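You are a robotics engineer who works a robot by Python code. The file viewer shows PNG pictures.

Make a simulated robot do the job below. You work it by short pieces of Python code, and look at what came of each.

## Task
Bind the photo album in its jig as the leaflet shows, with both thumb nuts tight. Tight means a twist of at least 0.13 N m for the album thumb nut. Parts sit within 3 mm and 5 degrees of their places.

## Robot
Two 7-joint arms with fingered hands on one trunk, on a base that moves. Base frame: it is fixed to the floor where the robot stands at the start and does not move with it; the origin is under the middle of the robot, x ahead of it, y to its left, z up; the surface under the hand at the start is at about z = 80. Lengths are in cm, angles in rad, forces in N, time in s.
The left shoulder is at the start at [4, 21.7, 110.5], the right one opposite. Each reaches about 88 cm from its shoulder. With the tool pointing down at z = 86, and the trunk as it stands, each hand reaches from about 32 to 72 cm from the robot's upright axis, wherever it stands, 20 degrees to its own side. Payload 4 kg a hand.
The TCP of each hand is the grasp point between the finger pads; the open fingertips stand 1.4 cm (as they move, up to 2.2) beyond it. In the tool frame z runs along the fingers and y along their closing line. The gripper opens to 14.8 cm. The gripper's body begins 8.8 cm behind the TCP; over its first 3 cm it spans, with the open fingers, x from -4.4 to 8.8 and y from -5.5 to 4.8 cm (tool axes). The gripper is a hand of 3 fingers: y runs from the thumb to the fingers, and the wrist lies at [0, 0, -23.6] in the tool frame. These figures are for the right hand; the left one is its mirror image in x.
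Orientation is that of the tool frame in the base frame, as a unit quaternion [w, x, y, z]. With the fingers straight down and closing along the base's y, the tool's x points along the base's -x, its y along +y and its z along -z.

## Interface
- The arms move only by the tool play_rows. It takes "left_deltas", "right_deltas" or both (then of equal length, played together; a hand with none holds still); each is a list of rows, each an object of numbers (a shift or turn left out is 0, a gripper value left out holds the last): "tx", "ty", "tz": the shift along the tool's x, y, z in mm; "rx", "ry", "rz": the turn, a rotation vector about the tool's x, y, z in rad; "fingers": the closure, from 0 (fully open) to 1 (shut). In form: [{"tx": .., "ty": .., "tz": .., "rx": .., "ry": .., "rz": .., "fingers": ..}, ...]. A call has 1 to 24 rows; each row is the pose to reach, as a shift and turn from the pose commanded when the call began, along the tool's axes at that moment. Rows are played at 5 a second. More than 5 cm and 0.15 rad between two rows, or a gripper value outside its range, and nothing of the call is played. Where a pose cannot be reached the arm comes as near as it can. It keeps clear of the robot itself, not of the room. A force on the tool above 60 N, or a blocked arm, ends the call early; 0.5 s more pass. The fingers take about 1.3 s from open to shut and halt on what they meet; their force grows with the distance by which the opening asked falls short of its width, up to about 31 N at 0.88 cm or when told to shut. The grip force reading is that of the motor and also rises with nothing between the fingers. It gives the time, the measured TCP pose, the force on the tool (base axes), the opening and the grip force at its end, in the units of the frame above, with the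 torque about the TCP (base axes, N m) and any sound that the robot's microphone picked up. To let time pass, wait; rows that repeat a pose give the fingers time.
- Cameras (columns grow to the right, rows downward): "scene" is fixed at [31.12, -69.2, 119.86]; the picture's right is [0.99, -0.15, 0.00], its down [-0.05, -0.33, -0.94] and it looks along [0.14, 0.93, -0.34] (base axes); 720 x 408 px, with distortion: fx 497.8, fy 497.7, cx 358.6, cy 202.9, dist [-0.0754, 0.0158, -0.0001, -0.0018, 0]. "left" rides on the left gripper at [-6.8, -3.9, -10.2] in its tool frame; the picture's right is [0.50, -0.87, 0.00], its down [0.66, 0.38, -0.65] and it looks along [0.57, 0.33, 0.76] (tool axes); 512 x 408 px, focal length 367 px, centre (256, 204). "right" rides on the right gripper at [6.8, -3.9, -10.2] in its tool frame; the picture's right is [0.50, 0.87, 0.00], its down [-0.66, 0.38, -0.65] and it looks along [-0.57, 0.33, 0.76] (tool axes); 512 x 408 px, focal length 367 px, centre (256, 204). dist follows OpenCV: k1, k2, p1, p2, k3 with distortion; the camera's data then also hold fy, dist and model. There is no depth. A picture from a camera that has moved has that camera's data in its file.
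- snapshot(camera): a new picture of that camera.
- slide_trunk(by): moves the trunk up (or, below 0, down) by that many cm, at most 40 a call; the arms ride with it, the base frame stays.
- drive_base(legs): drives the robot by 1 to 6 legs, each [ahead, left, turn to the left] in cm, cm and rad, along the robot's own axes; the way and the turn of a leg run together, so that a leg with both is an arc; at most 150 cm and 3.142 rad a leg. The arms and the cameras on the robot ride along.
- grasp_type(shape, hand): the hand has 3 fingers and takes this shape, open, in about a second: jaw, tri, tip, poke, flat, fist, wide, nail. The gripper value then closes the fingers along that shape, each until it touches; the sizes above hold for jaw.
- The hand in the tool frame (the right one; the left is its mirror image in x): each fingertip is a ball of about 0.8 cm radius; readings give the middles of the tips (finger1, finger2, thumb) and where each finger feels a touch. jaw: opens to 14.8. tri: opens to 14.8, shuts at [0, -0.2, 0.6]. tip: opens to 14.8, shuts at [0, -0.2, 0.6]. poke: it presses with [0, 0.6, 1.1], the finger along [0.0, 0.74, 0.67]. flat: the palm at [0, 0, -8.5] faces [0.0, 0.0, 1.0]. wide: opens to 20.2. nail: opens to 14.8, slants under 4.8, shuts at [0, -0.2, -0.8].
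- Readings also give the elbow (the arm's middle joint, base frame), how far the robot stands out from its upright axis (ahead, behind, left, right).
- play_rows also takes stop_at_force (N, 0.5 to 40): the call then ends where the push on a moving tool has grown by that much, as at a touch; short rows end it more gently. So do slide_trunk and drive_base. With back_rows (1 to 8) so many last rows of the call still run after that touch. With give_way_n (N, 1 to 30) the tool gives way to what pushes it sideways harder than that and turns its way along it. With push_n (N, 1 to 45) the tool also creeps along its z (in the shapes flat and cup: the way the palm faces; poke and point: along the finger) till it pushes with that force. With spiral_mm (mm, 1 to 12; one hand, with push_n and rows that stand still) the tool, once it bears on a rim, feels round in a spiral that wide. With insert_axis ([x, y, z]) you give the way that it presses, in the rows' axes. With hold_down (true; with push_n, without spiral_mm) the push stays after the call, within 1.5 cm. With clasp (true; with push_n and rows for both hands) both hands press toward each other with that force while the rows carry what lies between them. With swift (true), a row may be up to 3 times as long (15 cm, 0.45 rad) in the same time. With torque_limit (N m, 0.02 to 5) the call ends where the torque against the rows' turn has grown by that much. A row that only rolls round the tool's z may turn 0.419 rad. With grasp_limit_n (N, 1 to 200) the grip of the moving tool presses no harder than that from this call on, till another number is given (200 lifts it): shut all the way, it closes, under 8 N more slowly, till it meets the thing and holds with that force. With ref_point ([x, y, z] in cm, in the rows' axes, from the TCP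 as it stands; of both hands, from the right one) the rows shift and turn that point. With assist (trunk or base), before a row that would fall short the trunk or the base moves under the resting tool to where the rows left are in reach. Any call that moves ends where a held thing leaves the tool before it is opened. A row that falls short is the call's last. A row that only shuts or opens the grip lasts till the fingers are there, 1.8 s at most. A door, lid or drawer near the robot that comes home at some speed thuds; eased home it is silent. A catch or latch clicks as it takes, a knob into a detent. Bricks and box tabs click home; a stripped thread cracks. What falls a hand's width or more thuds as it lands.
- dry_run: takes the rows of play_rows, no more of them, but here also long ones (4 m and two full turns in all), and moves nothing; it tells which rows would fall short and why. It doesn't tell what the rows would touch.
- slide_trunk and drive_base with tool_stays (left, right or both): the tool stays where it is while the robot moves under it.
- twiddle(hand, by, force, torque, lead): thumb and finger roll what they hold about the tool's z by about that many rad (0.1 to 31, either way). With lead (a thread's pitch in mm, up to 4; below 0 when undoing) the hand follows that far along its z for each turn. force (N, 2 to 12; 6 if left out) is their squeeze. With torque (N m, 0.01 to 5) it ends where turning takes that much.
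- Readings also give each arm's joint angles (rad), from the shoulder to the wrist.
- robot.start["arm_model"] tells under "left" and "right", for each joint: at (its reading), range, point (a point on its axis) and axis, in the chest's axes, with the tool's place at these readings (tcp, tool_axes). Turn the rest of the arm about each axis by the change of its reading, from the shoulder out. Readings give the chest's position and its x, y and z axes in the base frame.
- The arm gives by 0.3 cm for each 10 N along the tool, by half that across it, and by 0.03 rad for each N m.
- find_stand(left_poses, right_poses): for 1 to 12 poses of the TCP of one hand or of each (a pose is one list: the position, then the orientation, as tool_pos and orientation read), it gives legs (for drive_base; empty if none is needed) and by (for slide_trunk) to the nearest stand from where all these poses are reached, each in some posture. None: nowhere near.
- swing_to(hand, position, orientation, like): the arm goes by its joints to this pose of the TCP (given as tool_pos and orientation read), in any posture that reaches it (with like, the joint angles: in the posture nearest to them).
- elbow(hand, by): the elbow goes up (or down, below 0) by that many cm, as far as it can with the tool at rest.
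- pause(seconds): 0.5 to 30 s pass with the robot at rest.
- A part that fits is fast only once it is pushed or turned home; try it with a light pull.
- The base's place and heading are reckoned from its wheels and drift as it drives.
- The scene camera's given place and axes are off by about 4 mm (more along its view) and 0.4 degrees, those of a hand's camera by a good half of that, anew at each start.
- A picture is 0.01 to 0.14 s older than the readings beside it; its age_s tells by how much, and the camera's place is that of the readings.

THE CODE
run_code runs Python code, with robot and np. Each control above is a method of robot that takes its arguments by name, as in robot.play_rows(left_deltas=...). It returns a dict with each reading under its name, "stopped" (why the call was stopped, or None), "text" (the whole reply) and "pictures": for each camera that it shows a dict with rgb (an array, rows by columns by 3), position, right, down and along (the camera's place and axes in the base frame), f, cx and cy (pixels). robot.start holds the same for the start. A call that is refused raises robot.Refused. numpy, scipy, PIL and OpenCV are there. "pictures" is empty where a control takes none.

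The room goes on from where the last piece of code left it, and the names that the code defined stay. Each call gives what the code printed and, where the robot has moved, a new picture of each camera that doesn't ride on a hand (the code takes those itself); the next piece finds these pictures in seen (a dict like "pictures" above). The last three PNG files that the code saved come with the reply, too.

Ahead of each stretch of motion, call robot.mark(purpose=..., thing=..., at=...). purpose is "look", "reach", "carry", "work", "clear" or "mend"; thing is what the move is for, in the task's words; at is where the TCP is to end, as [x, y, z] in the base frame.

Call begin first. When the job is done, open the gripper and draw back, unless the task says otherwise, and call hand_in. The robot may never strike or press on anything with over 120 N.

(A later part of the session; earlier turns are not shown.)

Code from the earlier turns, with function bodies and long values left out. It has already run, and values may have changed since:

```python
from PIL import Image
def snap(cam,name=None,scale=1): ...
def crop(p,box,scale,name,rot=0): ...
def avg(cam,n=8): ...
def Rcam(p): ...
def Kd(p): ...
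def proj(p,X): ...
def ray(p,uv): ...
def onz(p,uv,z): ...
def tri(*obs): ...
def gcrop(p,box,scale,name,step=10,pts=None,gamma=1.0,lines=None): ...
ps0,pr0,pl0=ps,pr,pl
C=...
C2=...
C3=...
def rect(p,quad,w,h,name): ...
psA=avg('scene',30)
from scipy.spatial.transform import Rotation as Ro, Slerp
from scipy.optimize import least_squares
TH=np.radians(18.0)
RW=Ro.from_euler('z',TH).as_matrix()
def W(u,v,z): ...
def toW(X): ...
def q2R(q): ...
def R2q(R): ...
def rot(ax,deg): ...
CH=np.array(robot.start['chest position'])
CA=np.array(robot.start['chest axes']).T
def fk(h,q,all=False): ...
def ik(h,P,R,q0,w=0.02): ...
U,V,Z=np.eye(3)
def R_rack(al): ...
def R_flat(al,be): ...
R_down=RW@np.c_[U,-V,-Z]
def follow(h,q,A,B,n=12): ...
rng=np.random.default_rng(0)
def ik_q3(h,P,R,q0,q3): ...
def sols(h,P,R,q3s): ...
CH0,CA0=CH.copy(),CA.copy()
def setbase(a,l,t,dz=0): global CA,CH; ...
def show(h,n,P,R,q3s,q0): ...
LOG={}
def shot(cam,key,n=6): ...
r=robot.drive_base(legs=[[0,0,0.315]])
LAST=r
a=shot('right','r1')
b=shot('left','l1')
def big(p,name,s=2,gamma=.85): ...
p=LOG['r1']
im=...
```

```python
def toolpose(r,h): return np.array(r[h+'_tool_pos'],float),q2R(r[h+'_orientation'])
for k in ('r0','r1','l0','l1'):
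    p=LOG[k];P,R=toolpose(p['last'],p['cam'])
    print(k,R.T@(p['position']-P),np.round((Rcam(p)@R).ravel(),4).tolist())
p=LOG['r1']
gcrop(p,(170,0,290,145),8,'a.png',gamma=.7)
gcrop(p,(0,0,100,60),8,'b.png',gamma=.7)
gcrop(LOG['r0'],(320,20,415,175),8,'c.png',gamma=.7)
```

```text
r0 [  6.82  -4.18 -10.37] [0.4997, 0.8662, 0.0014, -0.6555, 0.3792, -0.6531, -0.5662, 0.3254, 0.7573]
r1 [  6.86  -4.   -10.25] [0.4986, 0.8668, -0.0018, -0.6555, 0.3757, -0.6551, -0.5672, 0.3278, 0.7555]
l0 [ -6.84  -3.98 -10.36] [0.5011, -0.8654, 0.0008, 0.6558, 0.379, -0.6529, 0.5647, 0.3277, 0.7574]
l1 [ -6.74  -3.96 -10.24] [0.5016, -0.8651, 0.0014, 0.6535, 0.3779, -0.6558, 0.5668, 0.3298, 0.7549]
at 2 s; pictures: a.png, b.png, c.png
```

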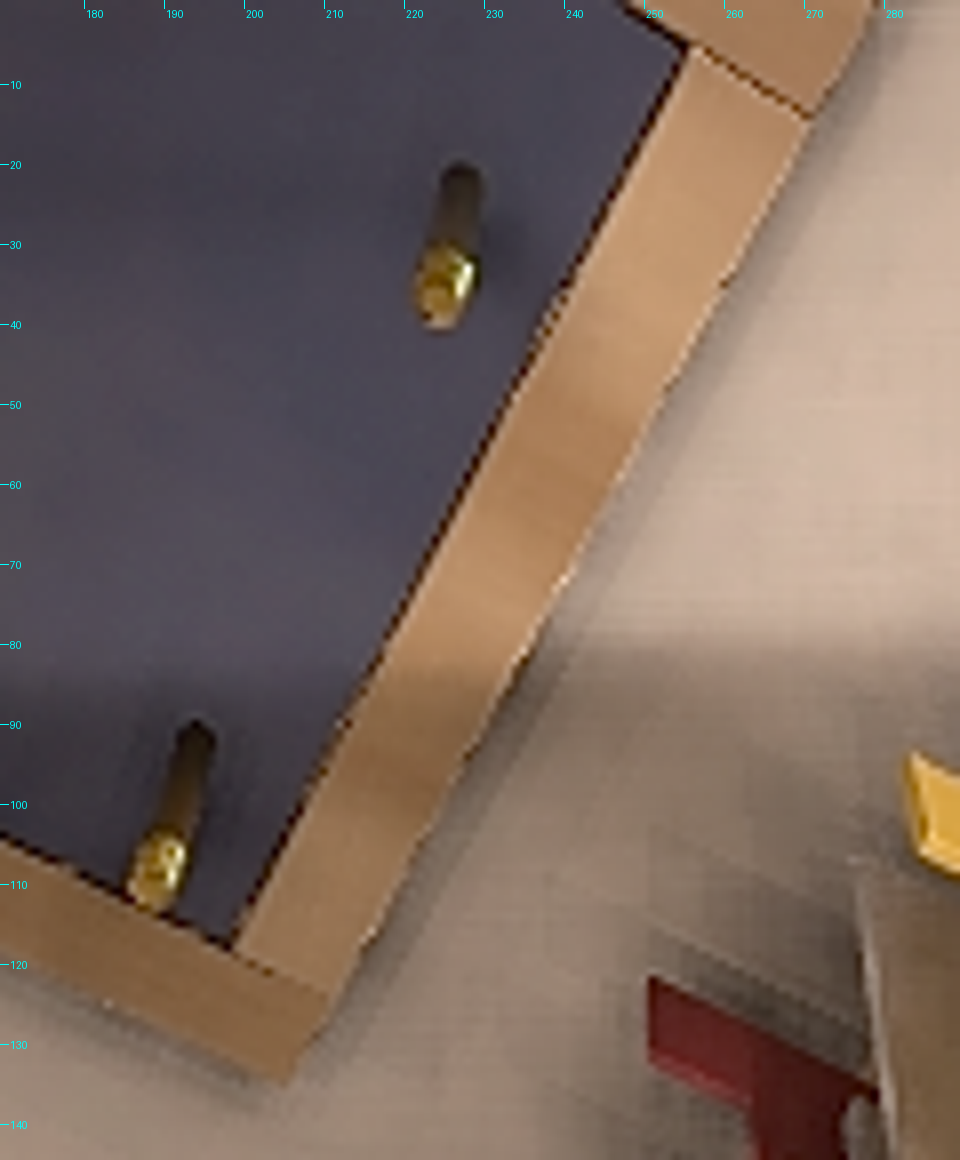

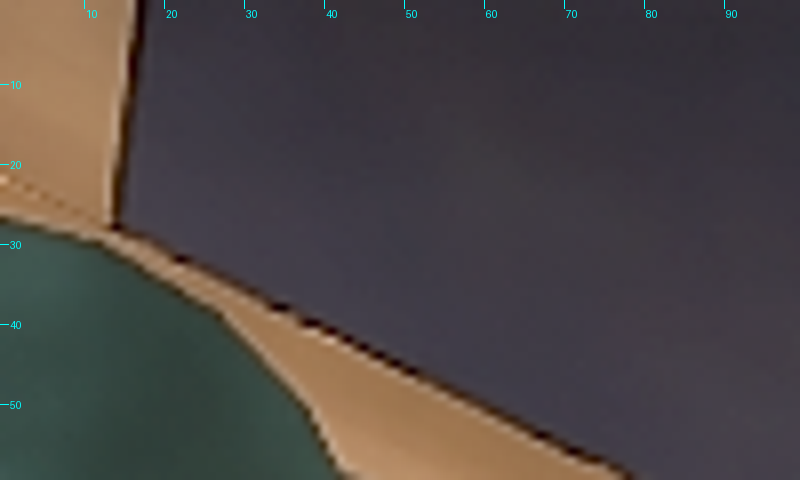

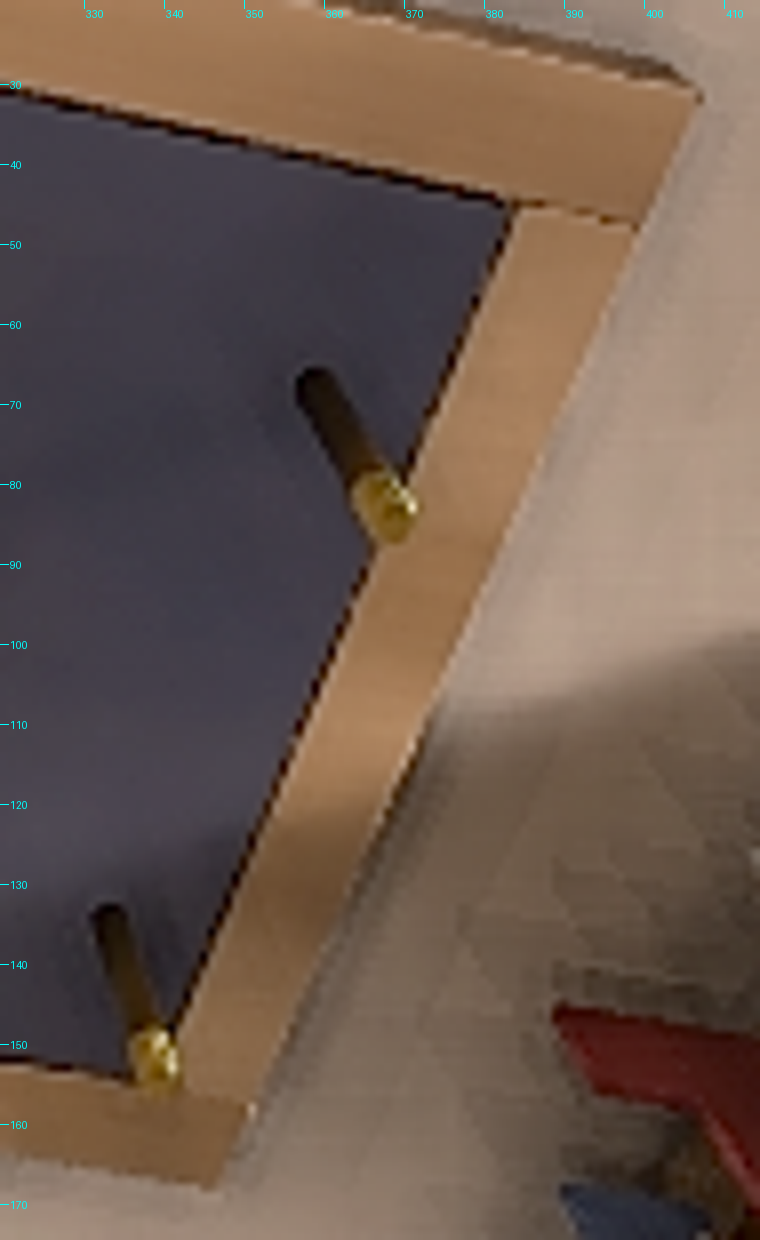

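```python
OBS={}
def add(view,d):
    for k,uv in d.items(): OBS[(view,k)]=np.array(uv,float)
add('s0',{k:v[0] for k,v in {**C,**C2,**C3}.items()})
add('r0',{k:v[1] for k,v in {**C,**C2}.items()})
add('l0',{k:v[1] for k,v in C3.items()})
add('l0',{'cH':(378.7,28.2),'rH':(358.7,5.7)})
add('r0',{'Ab':(359,68),'At':(368.6,85),'Bb':(333.1,134.6),'Bt':(339.4,154),'iNL':(384.1,44.8),'oNL':(407.5,31.6),'oFL':(346.4,168.4),'rTabB':(388.6,145.5)})
add('s0',{'bTL':(317,161),'gTL':(328,159.5),'kTL':(341,155.4),'cH':(297,173.4),'kH':(343,166),'yH2':(287.5,205),'oNR':(339.5,297.5),'s2n':(383.3,315.5),'s3n':(394,333),'s3f':(437.2,319.8),'s4n':(416.5,347),'s4f':(460,332.8)})
add('r1',{'Ab':(227.1,22.3),'At':(224.4,37.8),'Bb':(194,91.9),'Bt':(188.4,110.9),'iNL':(256,5.3),'iFL':(198.5,118.5),'oFL':(205.1,135.4),'iFR':(13.4,28.1),
'yBR':(292.5,82.8),'yTR':(306.5,140.8),'cTT':(268.8,161.7),'rTR':(267.5,193),'bTR':(251.2,215.5),'gTR':(235.8,235),'kTR':(218.2,262),'rTabB':(250.7,121.5),
'yTL':(454.6,216.8),'cTL':(428.5,237.9),'rTL':(407.2,254.2),'bTL':(386.8,271.1),'gTL':(368.1,285.8),'kTL':(350.1,308.6),'nut2':(471.1,167.6),'yH':(436.6,196.9),'yH2':(409.1,155.2),'cH':(412.9,217.9),'rH':(392.9,234.9),'kH':(336.2,286.5),'leafBR':(63,189.5)})
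del OBS[('r0','iFL')]
OLD={'s0','r0','l0'}
def camfix(p,dm,dv=None,db=None):
    # dm: mount error in camera frame (t, rotvec), dv: this view's reading noise, db: base drift
    R=Rcam(p).T;t=np.array(p['position'],float)
    for d in (dm,dv):
        if d is not None:
            t=t+R@d[:3];R=R@Ro.from_rotvec(d[3:]).as_matrix()
    if db is not None:
        Rz=Ro.from_euler('z',db[2]).as_matrix();t=Rz@t+np.r_[db[:2],0];R=Rz@R
    q=dict(p);q['position']=t;q['right'],q['down'],q['along']=R.T;return q
def BA(verbose=True,extra=None):
    global MOUNT,PT,CAL,DB
    views=sorted({v for v,k in OBS});names=sorted({k for v,k in OBS if sum(1 for v2,k2 in OBS if k2==k)>1})
    X0=np.array([tri(*[(LOG[v],OBS[(v,k)]) for v in views if (v,k) in OBS])[0] for k in names])
    cams=['scene','left','right']
    idx={v:[i for i,k in enumerate(names) if (v,k) in OBS] for v in views}
    def unpack(x):
        return x[:18].reshape(3,6),x[18:21],x[21:21+6*len(views)].reshape(-1,6),x[21+6*len(views):].reshape(-1,3)
    def f(x,rep=False):
        m,db,dv,X=unpack(x);res=[];cal={}
        for j,v in enumerate(views):
            p=LOG[v];q=camfix(p,m[cams.index(p['cam'])],dv[j] if p['cam']!='scene' else None,db if v in OLD and p['cam']!='scene' else None);cal[v]=q
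            e=proj(q,X[idx[v]])-np.array([OBS[(v,names[i])] for i in idx[v]])
            if rep: print(v,'rms',np.sqrt((e**2).mean()).round(2),{names[i]:ee.round(1).tolist() for i,ee in zip(idx[v],e) if np.abs(ee).max()>1})
            e=e.ravel()/.5;res.append(e/np.sqrt(np.sqrt(1+e**2/4)))
        res+= [m[0,:3]/.5,m[0,3:]/.01,m[1:,:3].ravel()/.2,m[1:,3:].ravel()/.004,db/np.array([.2,.2,.008]),dv[:,:3].ravel()/.07,dv[:,3:].ravel()/.002]
        D=dict(zip(names,X))
        res.append(np.r_[(D['At']-D['Ab'])[:2],(D['Bt']-D['Bb'])[:2],D['At'][2]-D['Bt'][2],D['Ab'][2]-D['Bb'][2]]/.03)
        zs=np.array([D[k][2] for k in('iNL','iFL','iFR','iNR','oNL','oFL','oFR')]);res.append((zs-zs.mean())/.04)
        zs=np.array([D[k][2] for k in('yTR','cTT','rTR','bTR','gTR','yTL','cTL','rTL','bTL','gTL')]);res.append((zs-zs.mean())/.05)
        if extra: res.append(extra(D,m))
        if rep: return cal
        return np.concatenate(res)
    s=least_squares(f,np.r_[np.zeros(21+6*len(views)),X0.ravel()],x_scale='jac')
    m,DB,dv,X=unpack(s.x);MOUNT=dict(zip(cams,m));PT=dict(zip(names,X));CAL=f(s.x,True)
    if verbose:
        for c in cams: print(c,MOUNT[c][:3],np.degrees(MOUNT[c][3:]))
        print('drift',DB[:2],np.degrees(DB[2]))
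        for k in names: print(k,toW(PT[k]),end='; ')
BA()
```

```text
l0 rms 0.4 {}
r0 rms 0.23 {'Bt': [0.1, 1.0]}
r1 rms 0.27 {}
s0 rms 0.22 {}
scene [ 0.57 -0.5  -0.38] [ 0.35 -0.05 -0.26]
left [0.06 0.1  0.14] [-0.07 -0.03  0.13]
right [-0.01 -0.02  0.05] [-0.03 -0.12  0.16]
drift [-0.15  0.25] 0.44617374671898824
Ab [-3.28  0.28 81.58]; At [-3.28  0.29 85.47]; Bb [ 3.7   0.35 81.58]; Bt [ 3.69  0.35 85.46]; bTL [ 5.83 22.88 92.42]; bTR [ 6.08  8.05 92.41]; cH [ 0.61 21.74 90.42]; cTL [ 0.57 22.85 92.43]; cTT [ 0.81  6.51 92.42]; cap [13.18  2.88 82.09]; gTL [ 8.5  22.89 92.43]; gTR [ 8.72  8.05 92.45]; iFL [ 6.08  1.87 81.49]; iFR [  6.21 -15.18  81.5 ]; iNL [-5.6  1.7 81.5]; iNR [ -5.37 -15.3   81.49]; kBR [11.88  8.12 81.4 ]; kH [11.76 21.79 90.82]; kTL [11.97 23.34 92.93]; kTR [12.12  8.04 93.  ]; leafBR [23.42 -8.15 80.49]; nut1 [ 18.17 -26.74  81.64]; nut2 [-3.7  30.08 81.87]; oFL [ 7.48  3.29 81.51]; oFR [  7.69 -16.61  81.49]; oNL [-7.04  3.16 81.49]; rH [ 3.14 21.78 90.41]; rTL [ 3.04 22.84 92.43]; rTR [ 3.35  7.98 92.42]; rTabB [ 3.7   6.51 81.62]; s1f [  2.93 -21.17  82.24]; s1n [ -4.06 -21.23  82.26]; s2f [  3.   -25.37  82.24]; yBR [-1.68  7.94 81.47]; yH [-2.22 21.74 90.38]; yH2 [-1.95 21.81 83.44]; yTL [-2.3  22.78 92.43]; yTR [-2.05  7.86 92.42];
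at 2 s; pictures: none, as the robot has not moved
```

```python
CH=np.array(LAST['chest position']);CA=np.array(LAST['chest axes']).T
TH=np.radians(18.7);O=(PT['Ab']+PT['Bb'])/2*np.array([1,1,0]);RW=Ro.from_euler('z',TH).as_matrix()
R_down=RW@np.c_[U,-V,-Z];R_down2=RW@np.c_[-U,V,-Z]
CMD={h:toolpose(LAST,h) for h in('left','right')};FING={'left':0.,'right':0.}
def torows(h,poses):
    P0,R0=CMD[h];rows=[]
    for p in poses:
        t=R0.T@(p[0]-P0)*10;rv=Ro.from_matrix(R0.T@p[1]).as_rotvec()
        d=dict(zip(('tx','ty','tz','rx','ry','rz'),map(float,np.r_[t,rv])))
        if len(p)>2 and p[2] is not None:d['fingers']=float(p[2])
        rows.append(d)
    return rows
def brief(r,hs=('left','right')):
    print('t',r.get('time_s'),'stopped',r['stopped'])
    for h in hs:
        P,R=toolpose(r,h)
        print(h,'W',toW(P),'err',RW.T@(P-CMD[h][0]),np.degrees(RW.T@Ro.from_matrix(R@CMD[h][1].T).as_rotvec()),'F',RW.T@np.array(r[h+'_ft_force']),'T',RW.T@np.array(r[h+'_torque']),'w',r[h+'_width'],'gf',r[h+'_finger_force'])
        print('   q',r[h+'_joint angles'],'elbow',toW(r[h+'_elbow']),'tips',r[h+'_fingertips'])
    known=('tool_pos','orientation','ft_force','torque','width','finger_force','shape','fingertips','joint angles','elbow')
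    for l in r['text'].split('\n'):
        k=l.split(':')[0]
        if k in('time_s','trunk travel left (down, up)','robot x, y, heading','stands out','chest position','chest axes') or any(k==h+'_'+x for h in('left','right') for x in known):continue
        print('   >',l)
def play(left=None,right=None,dry=False,quiet=False,**kw):
    global LAST
    a={}
    if left:a['left_deltas']=torows('left',left)
    if right:a['right_deltas']=torows('right',right)
    if dry:
        r=robot.dry_run(**a);print(r['text']);return r
    r=robot.play_rows(**a,**kw);LAST=r
    for h,ps_ in(('left',left),('right',right)):
        if ps_:
            CMD[h]=(ps_[-1][0].copy(),ps_[-1][1].copy())
            if r['stopped'] or 'push_n' in kw or 'give_way_n' in kw: CMD[h]=toolpose(r,h)
    if not quiet: brief(r,[h for h,x in(('left',left),('right',right)) if x])
    return r
def steps(poses,h):
    pp=[CMD[h]]+list(poses)
    return max(np.linalg.norm(a[0]-b[0]) for a,b in zip(pp,pp[1:])),max(Ro.from_matrix(a[1].T@b[1]).magnitude() for a,b in zip(pp,pp[1:]))
P0,R0=CMD['right'];n=24;path=[]
P1=W(2,-9,99.5)
for i in range(1,n+1):
    s=i/n
    Rv=rot(Z,176*s)@R0
    path.append((P0+(P1-P0)*s,rot(RW@U,22*s*s)@Rv,min(.87,.87*s*1.3)))
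print(steps(path,'right'));r=play(right=path,dry=True)
```

```text
(np.float64(0.5846296897813869), 0.131764730808423)
every row is in reach
right fingertips at the last pose, as now bent (base frame): [[52.9, 6.2, 97.4], [39.2, 2.6, 97.7], [43.3, 15.5, 102.2]]
at 2 s; pictures: scene
```

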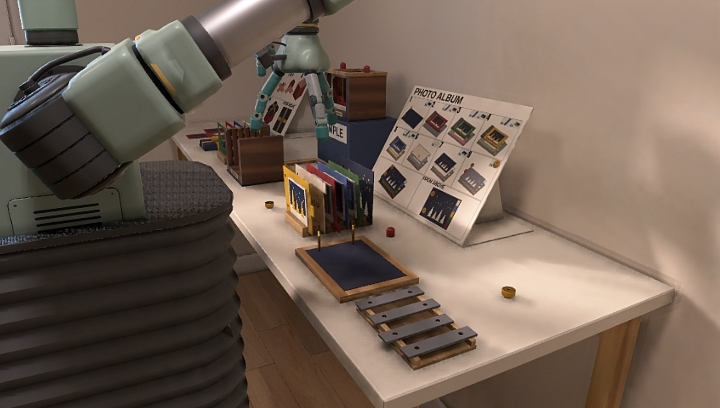

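```python
robot.mark(purpose='reach',thing='red page',at=[float(x) for x in W(3.3,8.5,89)])
r=play(right=path)
a=shot('right','r2');c=shot('scene','s2')
big(a,'a.png');gcrop(c,(250,20,450,220),5,'b.png',gamma=.7)
```

```text
t 7.6 stopped None
right W [ 1.74 -9.11 99.8 ] err [-0.26 -0.11  0.3 ] [-0.13 -0.07 -0.01] F [0.03 0.09 0.1 ] T [-0.02  0.02  0.04] w 1.97 gf 0.2
   q [1.892, 0.641, -1.642, 1.908, -1.599, 1.466, -0.682] elbow [-10.14 -43.6  120.12] tips [[1.49, 0.87, 0.5], [-1.54, 0.83, 0.57], [-0.01, -1.69, 0.63]]
   > right joints allow a turn about the tool's z of: [3.665, -2.269]
at 8 s; pictures: scene, a.png, b.png
```

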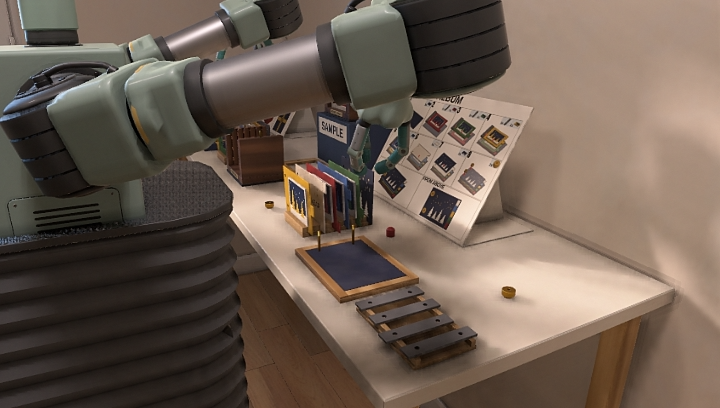

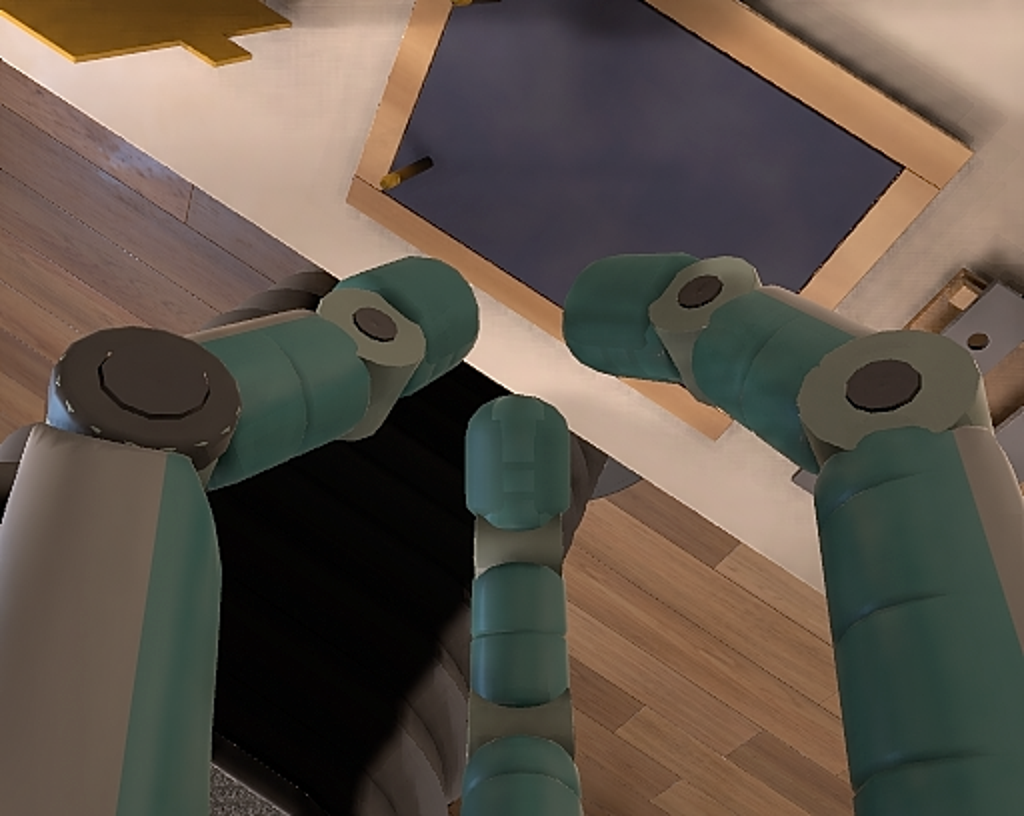

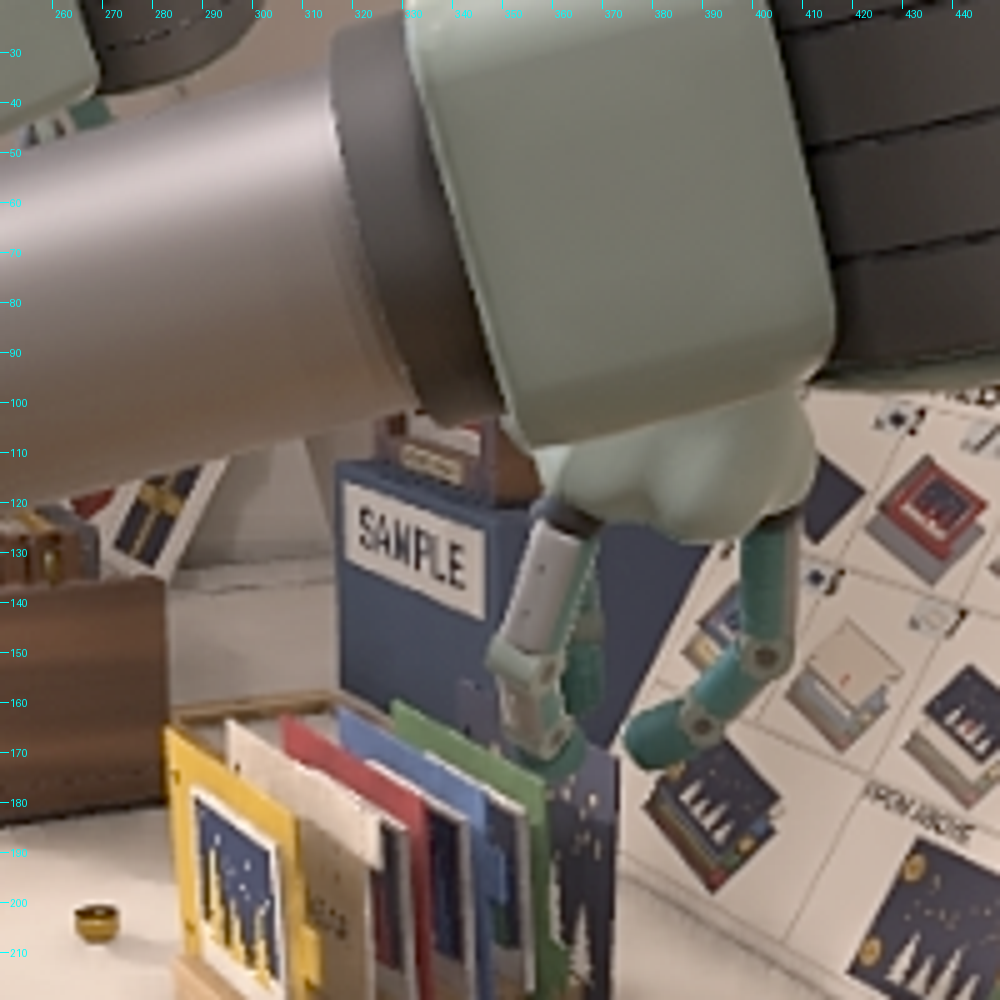

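```python
def toolcam(h):
    s=1 if h=='right' else -1
    R=np.array([[.5*s,.866*s,0],[-.655*s,.378,-.654],[-.566*s,.327,.757]]) if h=='right' else np.array([[.5,-.866,0],[.655,.378,-.654],[.566,.327,.757]])
    return {'position':np.array([6.8*s,-3.93,-10.25]),'right':R[0],'down':R[1],'along':R[2],'f':366.8,'cx':256.,'cy':204.}
tc=toolcam('right')
def onplane(p,uv,n,d):
    v=ray(p,uv);o=np.array(p['position']);return o+v*(d-o@n)/(v@n)
rad=np.array([.866,.5,0]);nn=np.array([.5,-.866,0])
for off in(1.0,1.15):
  for uv in[(349.5,145),(441,192)]:
    X=onplane(tc,uv,nn,off);print('f1',off,X@rad,X[2])
  for uv in[(186.5,161.5),(76.5,192)]:
    X=onplane(tc,uv,np.array([1.,0,0]),off);print('th',off,-X[1],X[2])
print(proj(tc,LAST['right_fingertips']))
p=LOG['r2']
gcrop(p,(160,0,300,120),8,'a.png',gamma=.7)
gcrop(p,(380,50,512,260),6,'b.png',gamma=.7)
gcrop(p,(0,0,160,60),8,'c.png',gamma=.7)
```

```text
f1 1.0 3.4778775258913583 -1.7494554516842271
f1 1.0 4.814645284277205 -4.585336786786958
th 1.0 2.7493018841450274 -1.9971329003830363
th 1.0 4.732056414354367 -4.533505318358249
f1 1.15 3.489403286933424 -1.9691690810256404
f1 1.15 4.791619600513334 -4.731751373111127
th 1.15 2.779837180244725 -2.2105691184765774
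th 1.15 4.711313576052099 -4.68134569805588
[[299.3  153.97]
 [254.75 208.85]
 [214.04 152.39]]
at 8 s; pictures: a.png, b.png, c.png
```

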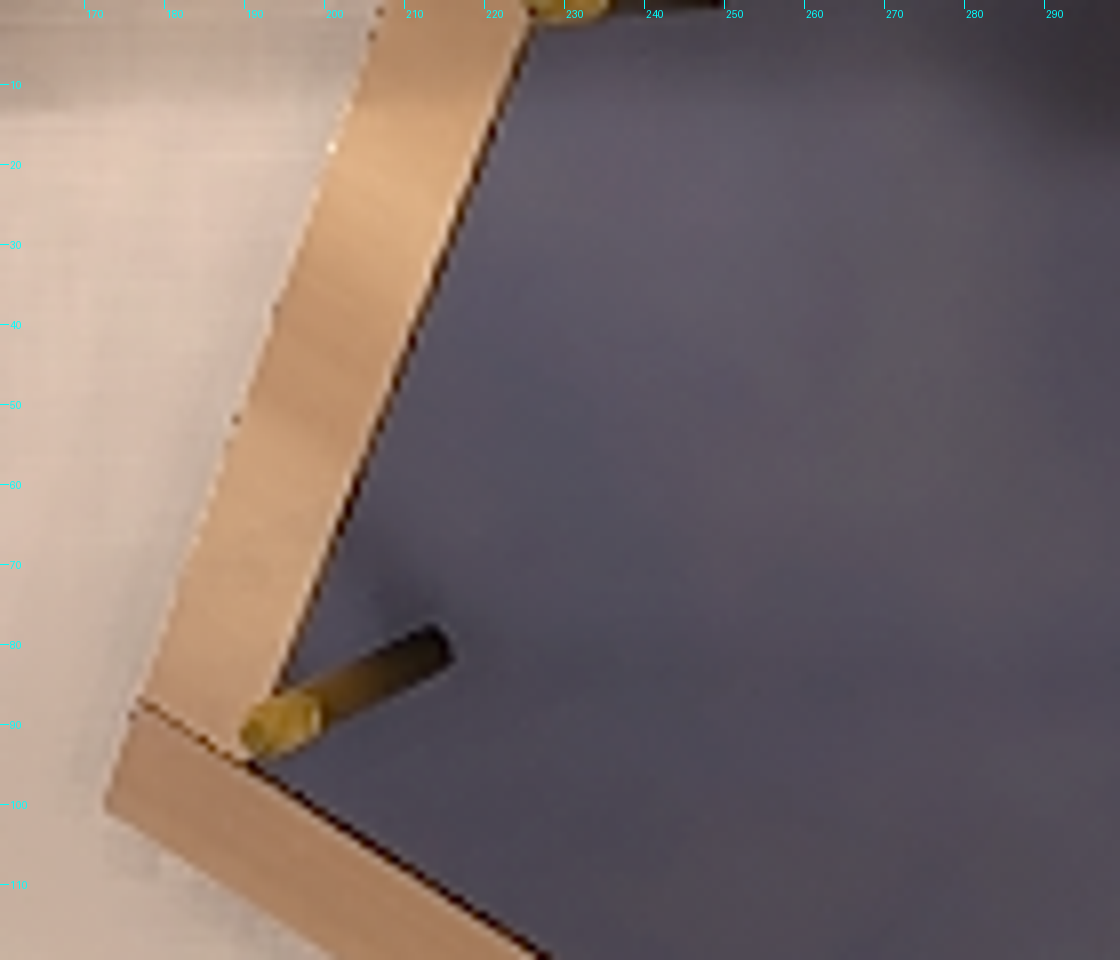

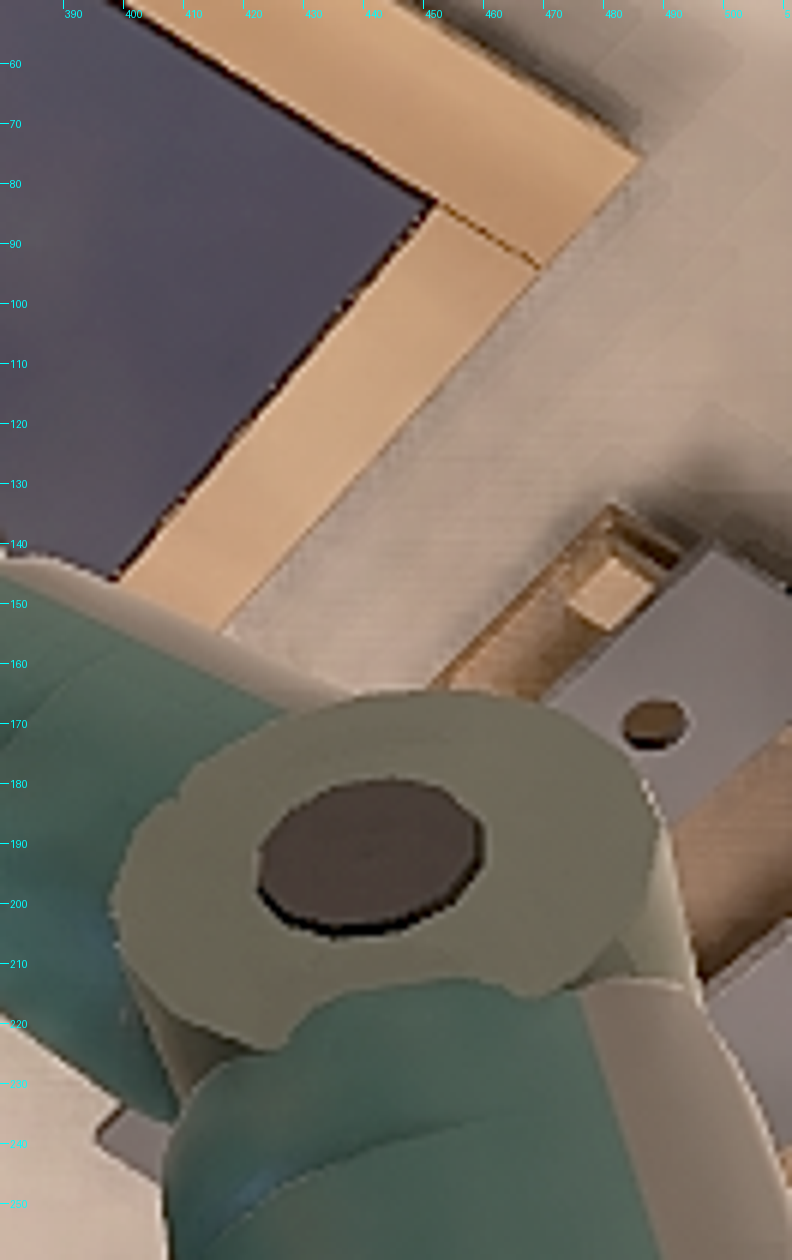

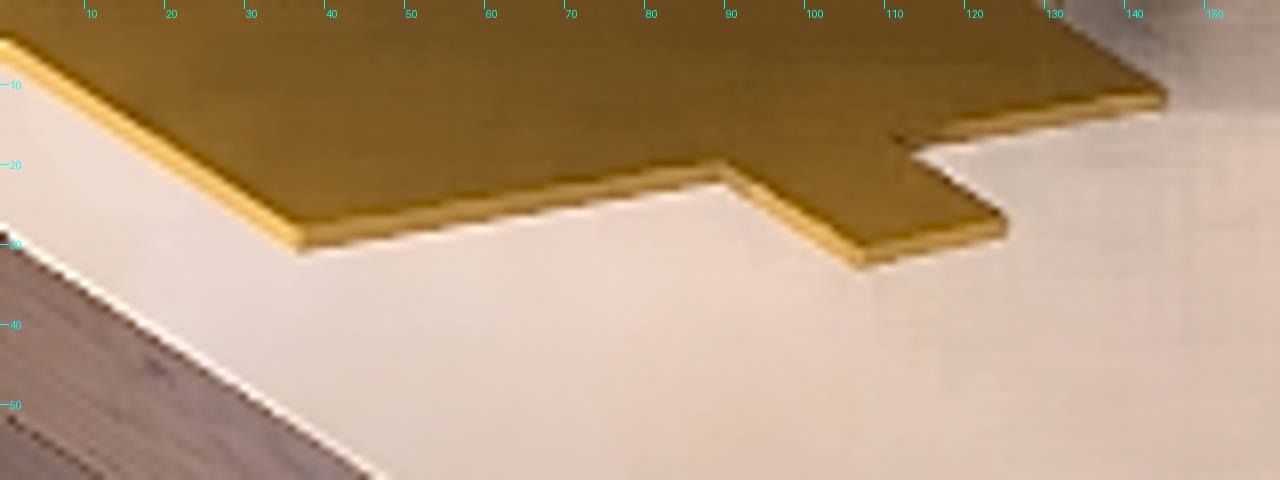

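```python
add('r2',{'Ab':(213.5,80.4),'At':(191.2,91.2),'iNL':(189.8,94.8),'oNL':(172.2,99.8),'iFR':(452.4,83.2),'oFR':(486.3,75.3),'s1f':(488.6,170.2),'yTR':(36.8,29.2),'yBR':(145,11.7),'oNR':(358.5,219.3)})
BA()
print()
def handmodel(R,jaw=True):
    # capsules in the tool frame of the right hand: (a,b,r)
    caps=[]
    d=R-1.7
    th=[np.array([0,-R,.6]),np.array([0,-R-1.03,-1.8]),np.array([0,-4.75-.4*d,-4.4]),np.array([0,-3.6,-8.8])]
    caps+=[(th[0],th[1],.85),(th[1],th[2],.9),(th[2],th[3],1.)]
    for s in(1,-1):
        e=np.array([.866*s,.5,0]);f=[e*R+[0,0,.58],e*(R+1.75)+[0,0,-1.55],e*(4.85+.4*d)+[0,0,-4.45],e*3.6+[0,0,-8.8]]
        caps+=[(f[0],f[1],.9),(f[1],f[2],.95),(f[2],f[3],1.)]
    pts=np.concatenate([[np.r_[a+(b-a)*t,r] for t in np.linspace(0,1,9)] for a,b,r in caps])
    return pts
def boxdist(P,lo,hi): 
    q=np.maximum(lo-P,P-hi);return np.linalg.norm(np.maximum(q,0),axis=1)+np.minimum(q.max(1),0)
TAB={'r':0,'g':1,'y':2,'b':3,'c':4}
def pageboxes(k,u):
    B=[(np.array([u-.1,0,0]),np.array([u+.1,15,11 if k!='k' else 11.6]))]
    if k in TAB:B.append((np.array([u-.1,-1.5,2.2*TAB[k]]),np.array([u+.1,0,2.2*TAB[k]+2.2])))
    if k in'rgyb':B.append((np.array([u-.4,1.3,1.8]),np.array([u,11.5,9.6])))
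    return B
def clear(al,h,d,R,front,back,du=0):
    Rr=RW.T@R_rack(al);m=handmodel(R)
    M=np.array([R/4+du,d,h]);P=(m[:,:3]-[0,0,.6])@Rr.T+M
    out=[]
    for nb in(front,back):
        out.append(min((boxdist(P,*b)-m[:,3]).min() for b in pageboxes(*nb)) if nb else 9)
    return out
for name,front,back in[('red',('c',-2.7),('b',2.7)),('green',('b',-2.7),('k',3.2)),('yellow',None,('c',2.7))]:
    print(name)
    for al in(10,15,20,25):
        d=.4+1.04*np.sin(np.radians(al))
        print(' al',al,'d',round(d,2),[(h,np.round(clear(al,h,d,1.5,front,back),2).tolist()) for h in(4,5,6,7,8,9,9.5)])
def leftpose(cam,tgt,pix,roll):
    tcL=toolcam('left');dt=ray(tcL,pix);dw=(tgt-cam)/np.linalg.norm(tgt-cam)
    zt=np.array([0,0,1.]);a=zt-dt*(zt@dt);a/=np.linalg.norm(a)
    b=RW@U;b=b-dw*(b@dw);b/=np.linalg.norm(b);b=rot(dw,roll)@b
    R=np.c_[dw,b,np.cross(dw,b)]@np.c_[dt,a,np.cross(dt,a)].T
    return cam-R@tcL['position'],R
for roll in(-30,0,30):
    P,R=leftpose(W(1,19,115),W(0,0,85),(256,72),roll)
    q,e=follow('left',np.array(LAST['left_joint angles']),CMD['left'],(P,R))
    print(roll,toW(P),RW.T@R[:,2],q,e,[toW(x) for x in fk('left',q,True)[2][3::2]])
```

```text
l0 rms 0.42 {'cH': [0.1, 1.0]}
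r0 rms 0.25 {'Bt': [0.1, 1.1]}
r1 rms 0.27 {}
r2 rms 0.24 {}
s0 rms 0.24 {}
scene [ 0.58 -0.45 -0.44] [ 0.3  -0.07 -0.25]
left [0.13 0.09 0.14] [-0.04  0.02  0.16]
right [-0.06 -0.14 -0.01] [ 0.07 -0.19  0.17]
drift [-0.12  0.19] 0.45755848792453235
Ab [-3.62 -0.17 81.54]; At [-3.62 -0.17 85.45]; Bb [ 3.36 -0.21 81.55]; Bt [ 3.35 -0.21 85.45]; bTL [ 5.8  22.31 92.34]; bTR [ 5.87  7.49 92.34]; cH [ 0.56 21.25 90.33]; cTL [ 0.54 22.36 92.35]; cTT [ 0.58  6.02 92.34]; cap [12.85  2.2  82.05]; gTL [ 8.46 22.28 92.35]; gTR [ 8.51  7.46 92.37]; iFL [ 5.74  1.27 81.49]; iFR [  5.67 -15.79  81.49]; iNL [-5.94  1.28 81.51]; iNR [ -5.91 -15.74  81.49]; kBR [11.62  7.45 81.36]; kH [11.69 21.12 90.75]; kTL [11.92 22.67 92.86]; kTR [11.89  7.39 92.94]; leafBR [22.92 -8.96 80.47]; nut1 [ 17.46 -27.47  81.64]; nut2 [-3.65 29.64 81.78]; oFL [ 7.15  2.66 81.5 ]; oFR [  7.11 -17.2   81.49]; oNL [-7.36  2.72 81.5 ]; oNR [ -7.36 -17.28  81.4 ]; rH [ 3.1  21.26 90.32]; rTL [ 3.01 22.33 92.34]; rTR [ 3.14  7.47 92.34]; rTabB [ 3.44  5.96 81.56]; s1f [  2.32 -21.72  82.23]; s1n [ -4.67 -21.69  82.26]; s2f [  2.33 -25.91  82.24]; yBR [-1.89  7.48 81.36]; yH [-2.27 21.28 90.31]; yH2 [-2.01 21.32 83.38]; yTL [-2.34 22.33 92.36]; yTR [-2.26  7.41 92.33]; 
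red
 al 10 d 0.58 [(4, [0.28, -0.49]), (5, [0.28, -0.49]), (6, [0.28, -0.26]), (7, [0.28, 0.1]), (8, [-0.25, 0.1]), (9, [-0.37, -0.15]), (9.5, [-0.37, -0.15])]
 al 15 d 0.67 [(4, [0.23, -0.62]), (5, [0.23, -0.54]), (6, [0.23, -0.18]), (7, [0.23, -0.05]), (8, [-0.4, -0.05]), (9, [-0.43, -0.12]), (9.5, [-0.43, -0.12])]
 al 20 d 0.76 [(4, [0.18, -0.73]), (5, [0.18, -0.52]), (6, [0.18, -0.28]), (7, [0.04, -0.28]), (8, [-0.55, -0.18]), (9, [-0.55, -0.08]), (9.5, [-0.55, -0.08])]
 al 25 d 0.84 [(4, [0.13, -0.74]), (5, [0.13, -0.46]), (6, [0.13, -0.41]), (7, [-0.24, -0.41]), (8, [-0.68, -0.19]), (9, [-0.68, -0.07]), (9.5, [-0.68, -0.07])]
green
 al 10 d 0.58 [(4, [0.28, 0.54]), (5, [0.28, 0.54]), (6, [-0.34, 0.54]), (7, [-0.37, 0.54]), (8, [-0.37, 0.54]), (9, [-0.09, 0.55]), (9.5, [0.28, 0.61])]
 al 15 d 0.67 [(4, [0.23, 0.34]), (5, [0.12, 0.34]), (6, [-0.43, 0.34]), (7, [-0.43, 0.34]), (8, [-0.43, 0.34]), (9, [0.05, 0.46]), (9.5, [0.23, 0.59])]
 al 20 d 0.76 [(4, [0.18, 0.19]), (5, [-0.14, 0.19]), (6, [-0.55, 0.19]), (7, [-0.55, 0.19]), (8, [-0.52, 0.19]), (9, [0.18, 0.42]), (9.5, [0.18, 0.6])]
 al 25 d 0.84 [(4, [0.13, 0.06]), (5, [-0.4, 0.06]), (6, [-0.68, 0.06]), (7, [-0.68, 0.06]), (8, [-0.49, 0.08]), (9, [0.13, 0.44]), (9.5, [0.13, 0.62])]
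yellow
 al 10 d 0.58 [(4, [9.0, 0.1]), (5, [9.0, -0.45]), (6, [9.0, -0.49]), (7, [9.0, -0.49]), (8, [9.0, -0.33]), (9, [9.0, 0.13]), (9.5, [9.0, 0.34])]
 al 15 d 0.67 [(4, [9.0, -0.26]), (5, [9.0, -0.62]), (6, [9.0, -0.62]), (7, [9.0, -0.62]), (8, [9.0, -0.29]), (9, [9.0, 0.16]), (9.5, [9.0, 0.36])]
 al 20 d 0.76 [(4, [9.0, -0.69]), (5, [9.0, -0.73]), (6, [9.0, -0.73]), (7, [9.0, -0.57]), (8, [9.0, -0.24]), (9, [9.0, 0.18]), (9.5, [9.0, 0.37])]
 al 25 d 0.84 [(4, [9.0, -0.92]), (5, [9.0, -0.92]), (6, [9.0, -0.82]), (7, [9.0, -0.54]), (8, [9.0, -0.19]), (9, [9.0, 0.19]), (9.5, [9.0, 0.27])]
-30 [ -2.51  10.88 105.59] [ 0.28 -0.35 -0.89] [ 2.24 -0.39  1.99  2.35  0.46  2.49  2.99] 10.81848646851269 [array([-11.4 ,   7.83, 131.12]), array([-12.46,  32.93, 118.9 ])]
0 [ -3.    12.43 104.63] [ 0.33 -0.5  -0.8 ] [ 2.51 -0.39  2.31  2.42  0.91  1.87  2.99] 4.244245478971655 [array([-17.32,   7.37, 137.19]), array([-12.86,  28.62, 119.61])]
30 [ -2.51  13.97 103.64] [ 0.28 -0.66 -0.7 ] [ 2.45 -0.39  2.29  2.28  0.79  1.96  2.64] 0.034423898986888406 [array([-15.91,   7.4 , 135.97]), array([ -9.22,  29.42, 120.13])]
at 8 s; pictures: none, as the robot has not moved
```

```python
def solsL(h,P,R,q3s):
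    for q3 in q3s:
        out=[]
        for k in range(6):
            q0=np.array([1.4,.5,q3,2.2,rng.uniform(-3,3),rng.uniform(.5,2.5)*(-1)**k,rng.uniform(-3,3)])
            q,e=ik_q3(h,P,R,q0,q3)
            if e<.05 and not any(np.abs(q-o).max()<.05 for o in out): out.append(q)
        for q in sorted(out,key=lambda q:q[5]): print('   ',q,'elbow',toW(fk(h,q,True)[2][3]))
for roll in(0,30,60,90):
    P,R=leftpose(W(1,19,115),W(0,0,85),(256,72),roll)
    print(roll,toW(P),RW.T@R[:,2]);solsL('left',P,R,[1.2,1.6,2.0])
```

```text
0 [ -3.    12.43 104.63] [ 0.33 -0.5  -0.8 ]
30 [ -2.51  13.97 103.64] [ 0.28 -0.66 -0.7 ]
60 [ -1.17  15.07 102.89] [ 0.15 -0.76 -0.63]
90 [  0.65  15.46 102.59] [-0.03 -0.8  -0.6 ]
at 8 s; pictures: none, as the robot has not moved
```

```python
for roll in(0,40,80):
    P,R=leftpose(W(1,19,115),W(0,0,85),(256,72),roll)
    print(roll,toW(P),RW.T@R[:,2]);solsL('left',P,R,[-2,-1.5,-1,-.5,0,.5,2.3,2.5])
print('nut2');solsL('left',W(-3.65,29.6,82),RW@np.c_[-U,V,-Z],[-2,-1.5,2.0,2.4])
print('postA');solsL('left',W(-3.6,0,85),RW@np.c_[-U,V,-Z],[-2,-1.5,2.0,2.4])
```

```text
0 [ -3.    12.43 104.63] [ 0.33 -0.5  -0.8 ]
    [ 2.33  1.04 -2.    2.34  2.1  -1.02 -2.54] elbow [-23.28  49.34 124.14]
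    [ 2.33  1.04 -2.    2.34 -1.58  1.02  0.06] elbow [-23.28  49.34 124.14]
    [ 1.94  1.07 -1.5   2.34  2.13 -1.31 -2.38] elbow [-20.61  49.94 117.96]
    [ 1.94  1.07 -1.5   2.34 -1.75  1.31  0.03] elbow [-20.6   49.93 117.96]
    [ 1.55  1.01 -1.    2.34  2.2  -1.64 -2.21] elbow [-17.57  48.77 111.65]
    [ 1.55  1.01 -1.    2.34 -1.92  1.64 -0.05] elbow [-17.57  48.77 111.65]
    [ 1.21  0.78 -0.5   2.34  2.41 -2.18 -1.9 ] elbow [-13.12  43.92 103.6 ]
    [ 1.21  0.78 -0.5   2.34 -2.25  2.18 -0.28] elbow [-13.11  43.92 103.61]
40 [ -2.14  14.4  103.35] [ 0.25 -0.7  -0.67]
    [ 2.19  1.2  -2.    2.23  2.33 -0.89  2.58] elbow [-25.77  52.41 118.63]
    [ 2.19  1.2  -2.    2.23 -1.28  0.89 -1.03] elbow [-25.77  52.41 118.63]
    [ 1.78  1.23 -1.5   2.23  2.27 -1.08  2.75] elbow [-24.59  52.72 113.91]
    [ 1.78  1.23 -1.5   2.23 -1.45  1.08 -0.98] elbow [-24.59  52.72 113.92]
    [ 1.38  1.18 -1.    2.23  2.25 -1.29  2.9 ] elbow [-23.04  52.13 109.06]
    [ 1.38  1.18 -1.    2.23 -1.61  1.29 -0.97] elbow [-23.04  52.12 109.06]
    [ 1.03  1.01 -0.5   2.23  2.3  -1.65  3.12] elbow [-20.18  49.43 102.22]
    [ 1.03  1.01 -0.5   2.23 -1.84  1.65 -1.02] elbow [-20.18  49.43 102.22]
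    [ 0.87  0.56 -0.    2.23  2.7  -2.55 -2.54] elbow [-13.75  38.75  92.99]
    [ 0.87  0.56 -0.    2.23 -2.5   2.55 -1.45] elbow [-13.75  38.75  92.99]
    [ 2.42 -0.34  2.3   2.23 -1.07 -2.01  0.63] elbow [-14.69   9.29 135.62]
    [ 2.42 -0.34  2.3   2.23  0.74  2.01  2.44] elbow [-14.69   9.3  135.63]
    [ 2.56 -0.19  2.5   2.23 -1.29 -1.67  0.52] elbow [-17.51  14.15 139.44]
    [ 2.56 -0.19  2.5   2.23  0.84  1.67  2.65] elbow [-17.51  14.15 139.44]
80 [  0.02  15.42 102.63] [ 0.04 -0.8  -0.6 ]
    [ 2.06  1.14 -2.    1.94  2.82 -1.07  1.47] elbow [-22.94  51.3  117.78]
    [ 2.06  1.14 -2.    1.94 -0.9   1.07 -2.25] elbow [-22.94  51.3  117.78]
    [ 1.68  1.17 -1.5   1.94  2.68 -1.23  1.7 ] elbow [-22.25  51.69 112.6 ]
    [ 1.68  1.17 -1.5   1.94 -1.14  1.23 -2.11] elbow [-22.25  51.69 112.6 ]
    [ 1.3   1.11 -1.    1.94  2.59 -1.43  1.92] elbow [-21.11  50.95 107.28]
    [ 1.3   1.11 -1.    1.94 -1.37  1.43 -2.04] elbow [-21.1   50.95 107.27]
    [ 0.99  0.94 -0.5   1.94  2.55 -1.76  2.21] elbow [-18.81  47.9  100.33]
    [ 0.99  0.94 -0.5   1.94 -1.68  1.77 -2.02] elbow [-18.81  47.9  100.33]
    [ 0.86  0.54 -0.    1.94  2.83 -2.57  2.87] elbow [-13.75  38.12  92.32]
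    [ 0.86  0.54 -0.    1.94 -2.39  2.57 -2.34] elbow [-13.75  38.12  92.32]
    [ 2.27 -0.23  2.3   1.94 -1.02 -2.28  0.22] elbow [-10.53  13.03 132.16]
    [ 2.27 -0.23  2.3   1.94  0.47  2.28  1.71] elbow [-10.53  13.03 132.16]
    [ 2.39 -0.1   2.5   1.94 -1.32 -1.94  0.1 ] elbow [-12.83  17.52 135.68]
    [ 2.39 -0.1   2.5   1.94  0.57  1.94  1.99] elbow [-12.83  17.52 135.68]
nut2
    [ 1.77  1.1  -2.    2.12  1.97 -1.56  3.04] elbow [-20.47  50.64 112.99]
    [ 1.77  1.1  -2.    2.12 -2.09  1.56 -1.02] elbow [-20.46  50.64 113.  ]
    [ 1.38  1.13 -1.5   2.12  2.03 -1.84 -3.14] elbow [-21.4   51.12 107.27]
    [ 1.38  1.13 -1.5   2.12 -2.28  1.84 -1.17] elbow [-21.4   51.11 107.28]
    [ 2.05 -0.32  2.4   2.12 -1.45 -0.92  0.27] elbow [ -7.12   9.65 124.81]
    [ 2.05 -0.32  2.4   2.12  1.21  0.92  2.92] elbow [ -7.12   9.65 124.82]
postA
    [ 1.87  0.25 -2.    1.99  2.09 -1.34 -2.68] elbow [ -4.53  25.55 119.85]
    [ 1.87  0.25 -2.    1.99 -1.81  1.34 -0.3 ] elbow [ -4.53  25.55 119.86]
    [ 1.46  0.32 -1.5   1.99  2.16 -2.02 -2.38] elbow [ -3.99  27.89 106.77]
    [ 1.46  0.32 -1.5   1.99 -2.33  2.02 -0.58] elbow [ -3.99  27.88 106.77]
at 8 s; pictures: none, as the robot has not moved
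```

```python
qa=np.array(LAST['left_joint angles'])
for qb in ([1.94,1.07,-1.5,2.34,-1.75,1.31,0.03],[1.94,1.07,-1.5,2.34,2.13,-1.31,-2.38],[1.55,1.01,-1,2.34,-1.92,1.64,-.05]):
    print(qb)
    for s in np.linspace(0,1,9):
        P,R,pts=fk('left',qa+(np.array(qb)-qa)*s,True);print('  ',toW(P),RW.T@R[:,2],'wrist',toW(pts[5]),'elbow',toW(pts[3]))
gcrop(LOG['s1'],(200,40,420,220),5,'a.png',gamma=.6)
gcrop(LOG['r1'],(310,270,512,408),5,'b.png',gamma=.6)
```

```text
[1.94, 1.07, -1.5, 2.34, -1.75, 1.31, 0.03]
   [ -3.46  41.46 111.82] [ 0. -0. -1.] wrist [ -3.5   41.47 135.39] elbow [ -5.69  15.88 124.39]
   [-19.69  46.5  119.42] [-0.29  0.16 -0.94] wrist [-12.82  42.62 141.63] elbow [ -5.92  21.04 125.28]
   [-33.49  41.23 126.57] [-0.56  0.07 -0.82] wrist [-20.24  39.58 145.98] elbow [ -6.72  25.89 125.72]
   [-40.04  29.25 131.19] [-0.67 -0.2  -0.72] wrist [-24.28  33.98 148.07] elbow [ -7.95  30.45 125.68]
   [-37.89  16.2  132.1 ] [-0.57 -0.49 -0.66] wrist [-24.54  27.84 147.66] elbow [ -9.55  34.77 125.14]
   [-29.17   7.   129.13] [-0.32 -0.68 -0.66] wrist [-21.69  23.03 144.71] elbow [-11.52  38.89 124.08]
   [-18.     3.96 122.87] [-0.03 -0.71 -0.7 ] wrist [-17.25  20.79 139.35] elbow [-13.94  42.83 122.51]
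   [ -8.43   6.53 114.34] [ 0.2  -0.63 -0.75] wrist [-13.1   21.39 132.03] elbow [-16.92  46.54 120.48]
   [ -3.08  12.34 104.67] [ 0.33 -0.5  -0.8 ] wrist [-10.93  24.22 123.45] elbow [-20.55  49.89 118.04]
[1.94, 1.07, -1.5, 2.34, 2.13, -1.31, -2.38]
   [ -3.46  41.46 111.82] [ 0. -0. -1.] wrist [ -3.5   41.47 135.39] elbow [ -5.69  15.88 124.39]
   [-15.74  53.35 120.85] [-0.12  0.46 -0.88] wrist [-12.82  42.62 141.63] elbow [ -5.92  21.04 125.28]
   [-30.31  57.34 134.21] [-0.43  0.75 -0.5 ] wrist [-20.24  39.58 145.98] elbow [ -6.72  25.89 125.72]
   [-42.05  49.41 149.42] [-0.75  0.65  0.06] wrist [-24.29  33.98 148.07] elbow [ -7.95  30.45 125.68]
   [-44.1   31.   160.45] [-0.83  0.13  0.54] wrist [-24.55  27.84 147.66] elbow [ -9.55  34.77 125.14]
   [-33.71  10.59 160.72] [-0.51 -0.53  0.68] wrist [-21.69  23.04 144.71] elbow [-11.52  38.89 124.08]
   [-16.54  -1.2  147.81] [ 0.03 -0.93  0.36] wrist [-17.25  20.79 139.35] elbow [-13.94  42.83 122.51]
   [ -3.71   0.6  126.1 ] [ 0.4  -0.88 -0.25] wrist [-13.1   21.39 132.03] elbow [-16.92  46.54 120.48]
   [ -3.16  12.31 104.65] [ 0.33 -0.51 -0.8 ] wrist [-10.93  24.22 123.45] elbow [-20.55  49.89 118.04]
[1.55, 1.01, -1, 2.34, -1.92, 1.64, -0.05]
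   [ -3.46  41.46 111.82] [ 0. -0. -1.] wrist [ -3.5   41.47 135.39] elbow [ -5.69  15.88 124.39]
   [-18.18  45.99 116.71] [-0.32  0.1  -0.94] wrist [-10.67  43.52 138.91] elbow [ -5.19  20.88 123.49]
   [-30.27  42.01 122.79] [-0.59 -0.01 -0.81] wrist [-16.39  42.24 141.83] elbow [ -5.29  25.65 122.28]
   [-36.05  32.22 127.86] [-0.69 -0.27 -0.67] wrist [-19.72  38.56 143.62] elbow [ -5.95  30.18 120.8 ]
   [-34.49  20.85 129.95] [-0.6  -0.55 -0.58] wrist [-20.36  33.75 143.72] elbow [ -7.15  34.45 119.12]
   [-27.25  11.88 128.07] [-0.36 -0.73 -0.58] wrist [-18.71  29.1  141.71] elbow [ -8.88  38.46 117.29]
   [-17.58   7.61 122.41] [-0.08 -0.77 -0.64] wrist [-15.74  25.68 137.43] elbow [-11.19  42.22 115.38]
   [ -8.8    8.29 114.1 ] [ 0.17 -0.67 -0.72] wrist [-12.73  24.09 131.14] elbow [-14.11  45.71 113.49]
   [ -3.2   12.58 104.64] [ 0.33 -0.5  -0.8 ] wrist [-10.98  24.42 123.48] elbow [-17.7   48.86 111.73]
at 8 s; pictures: a.png, b.png
```

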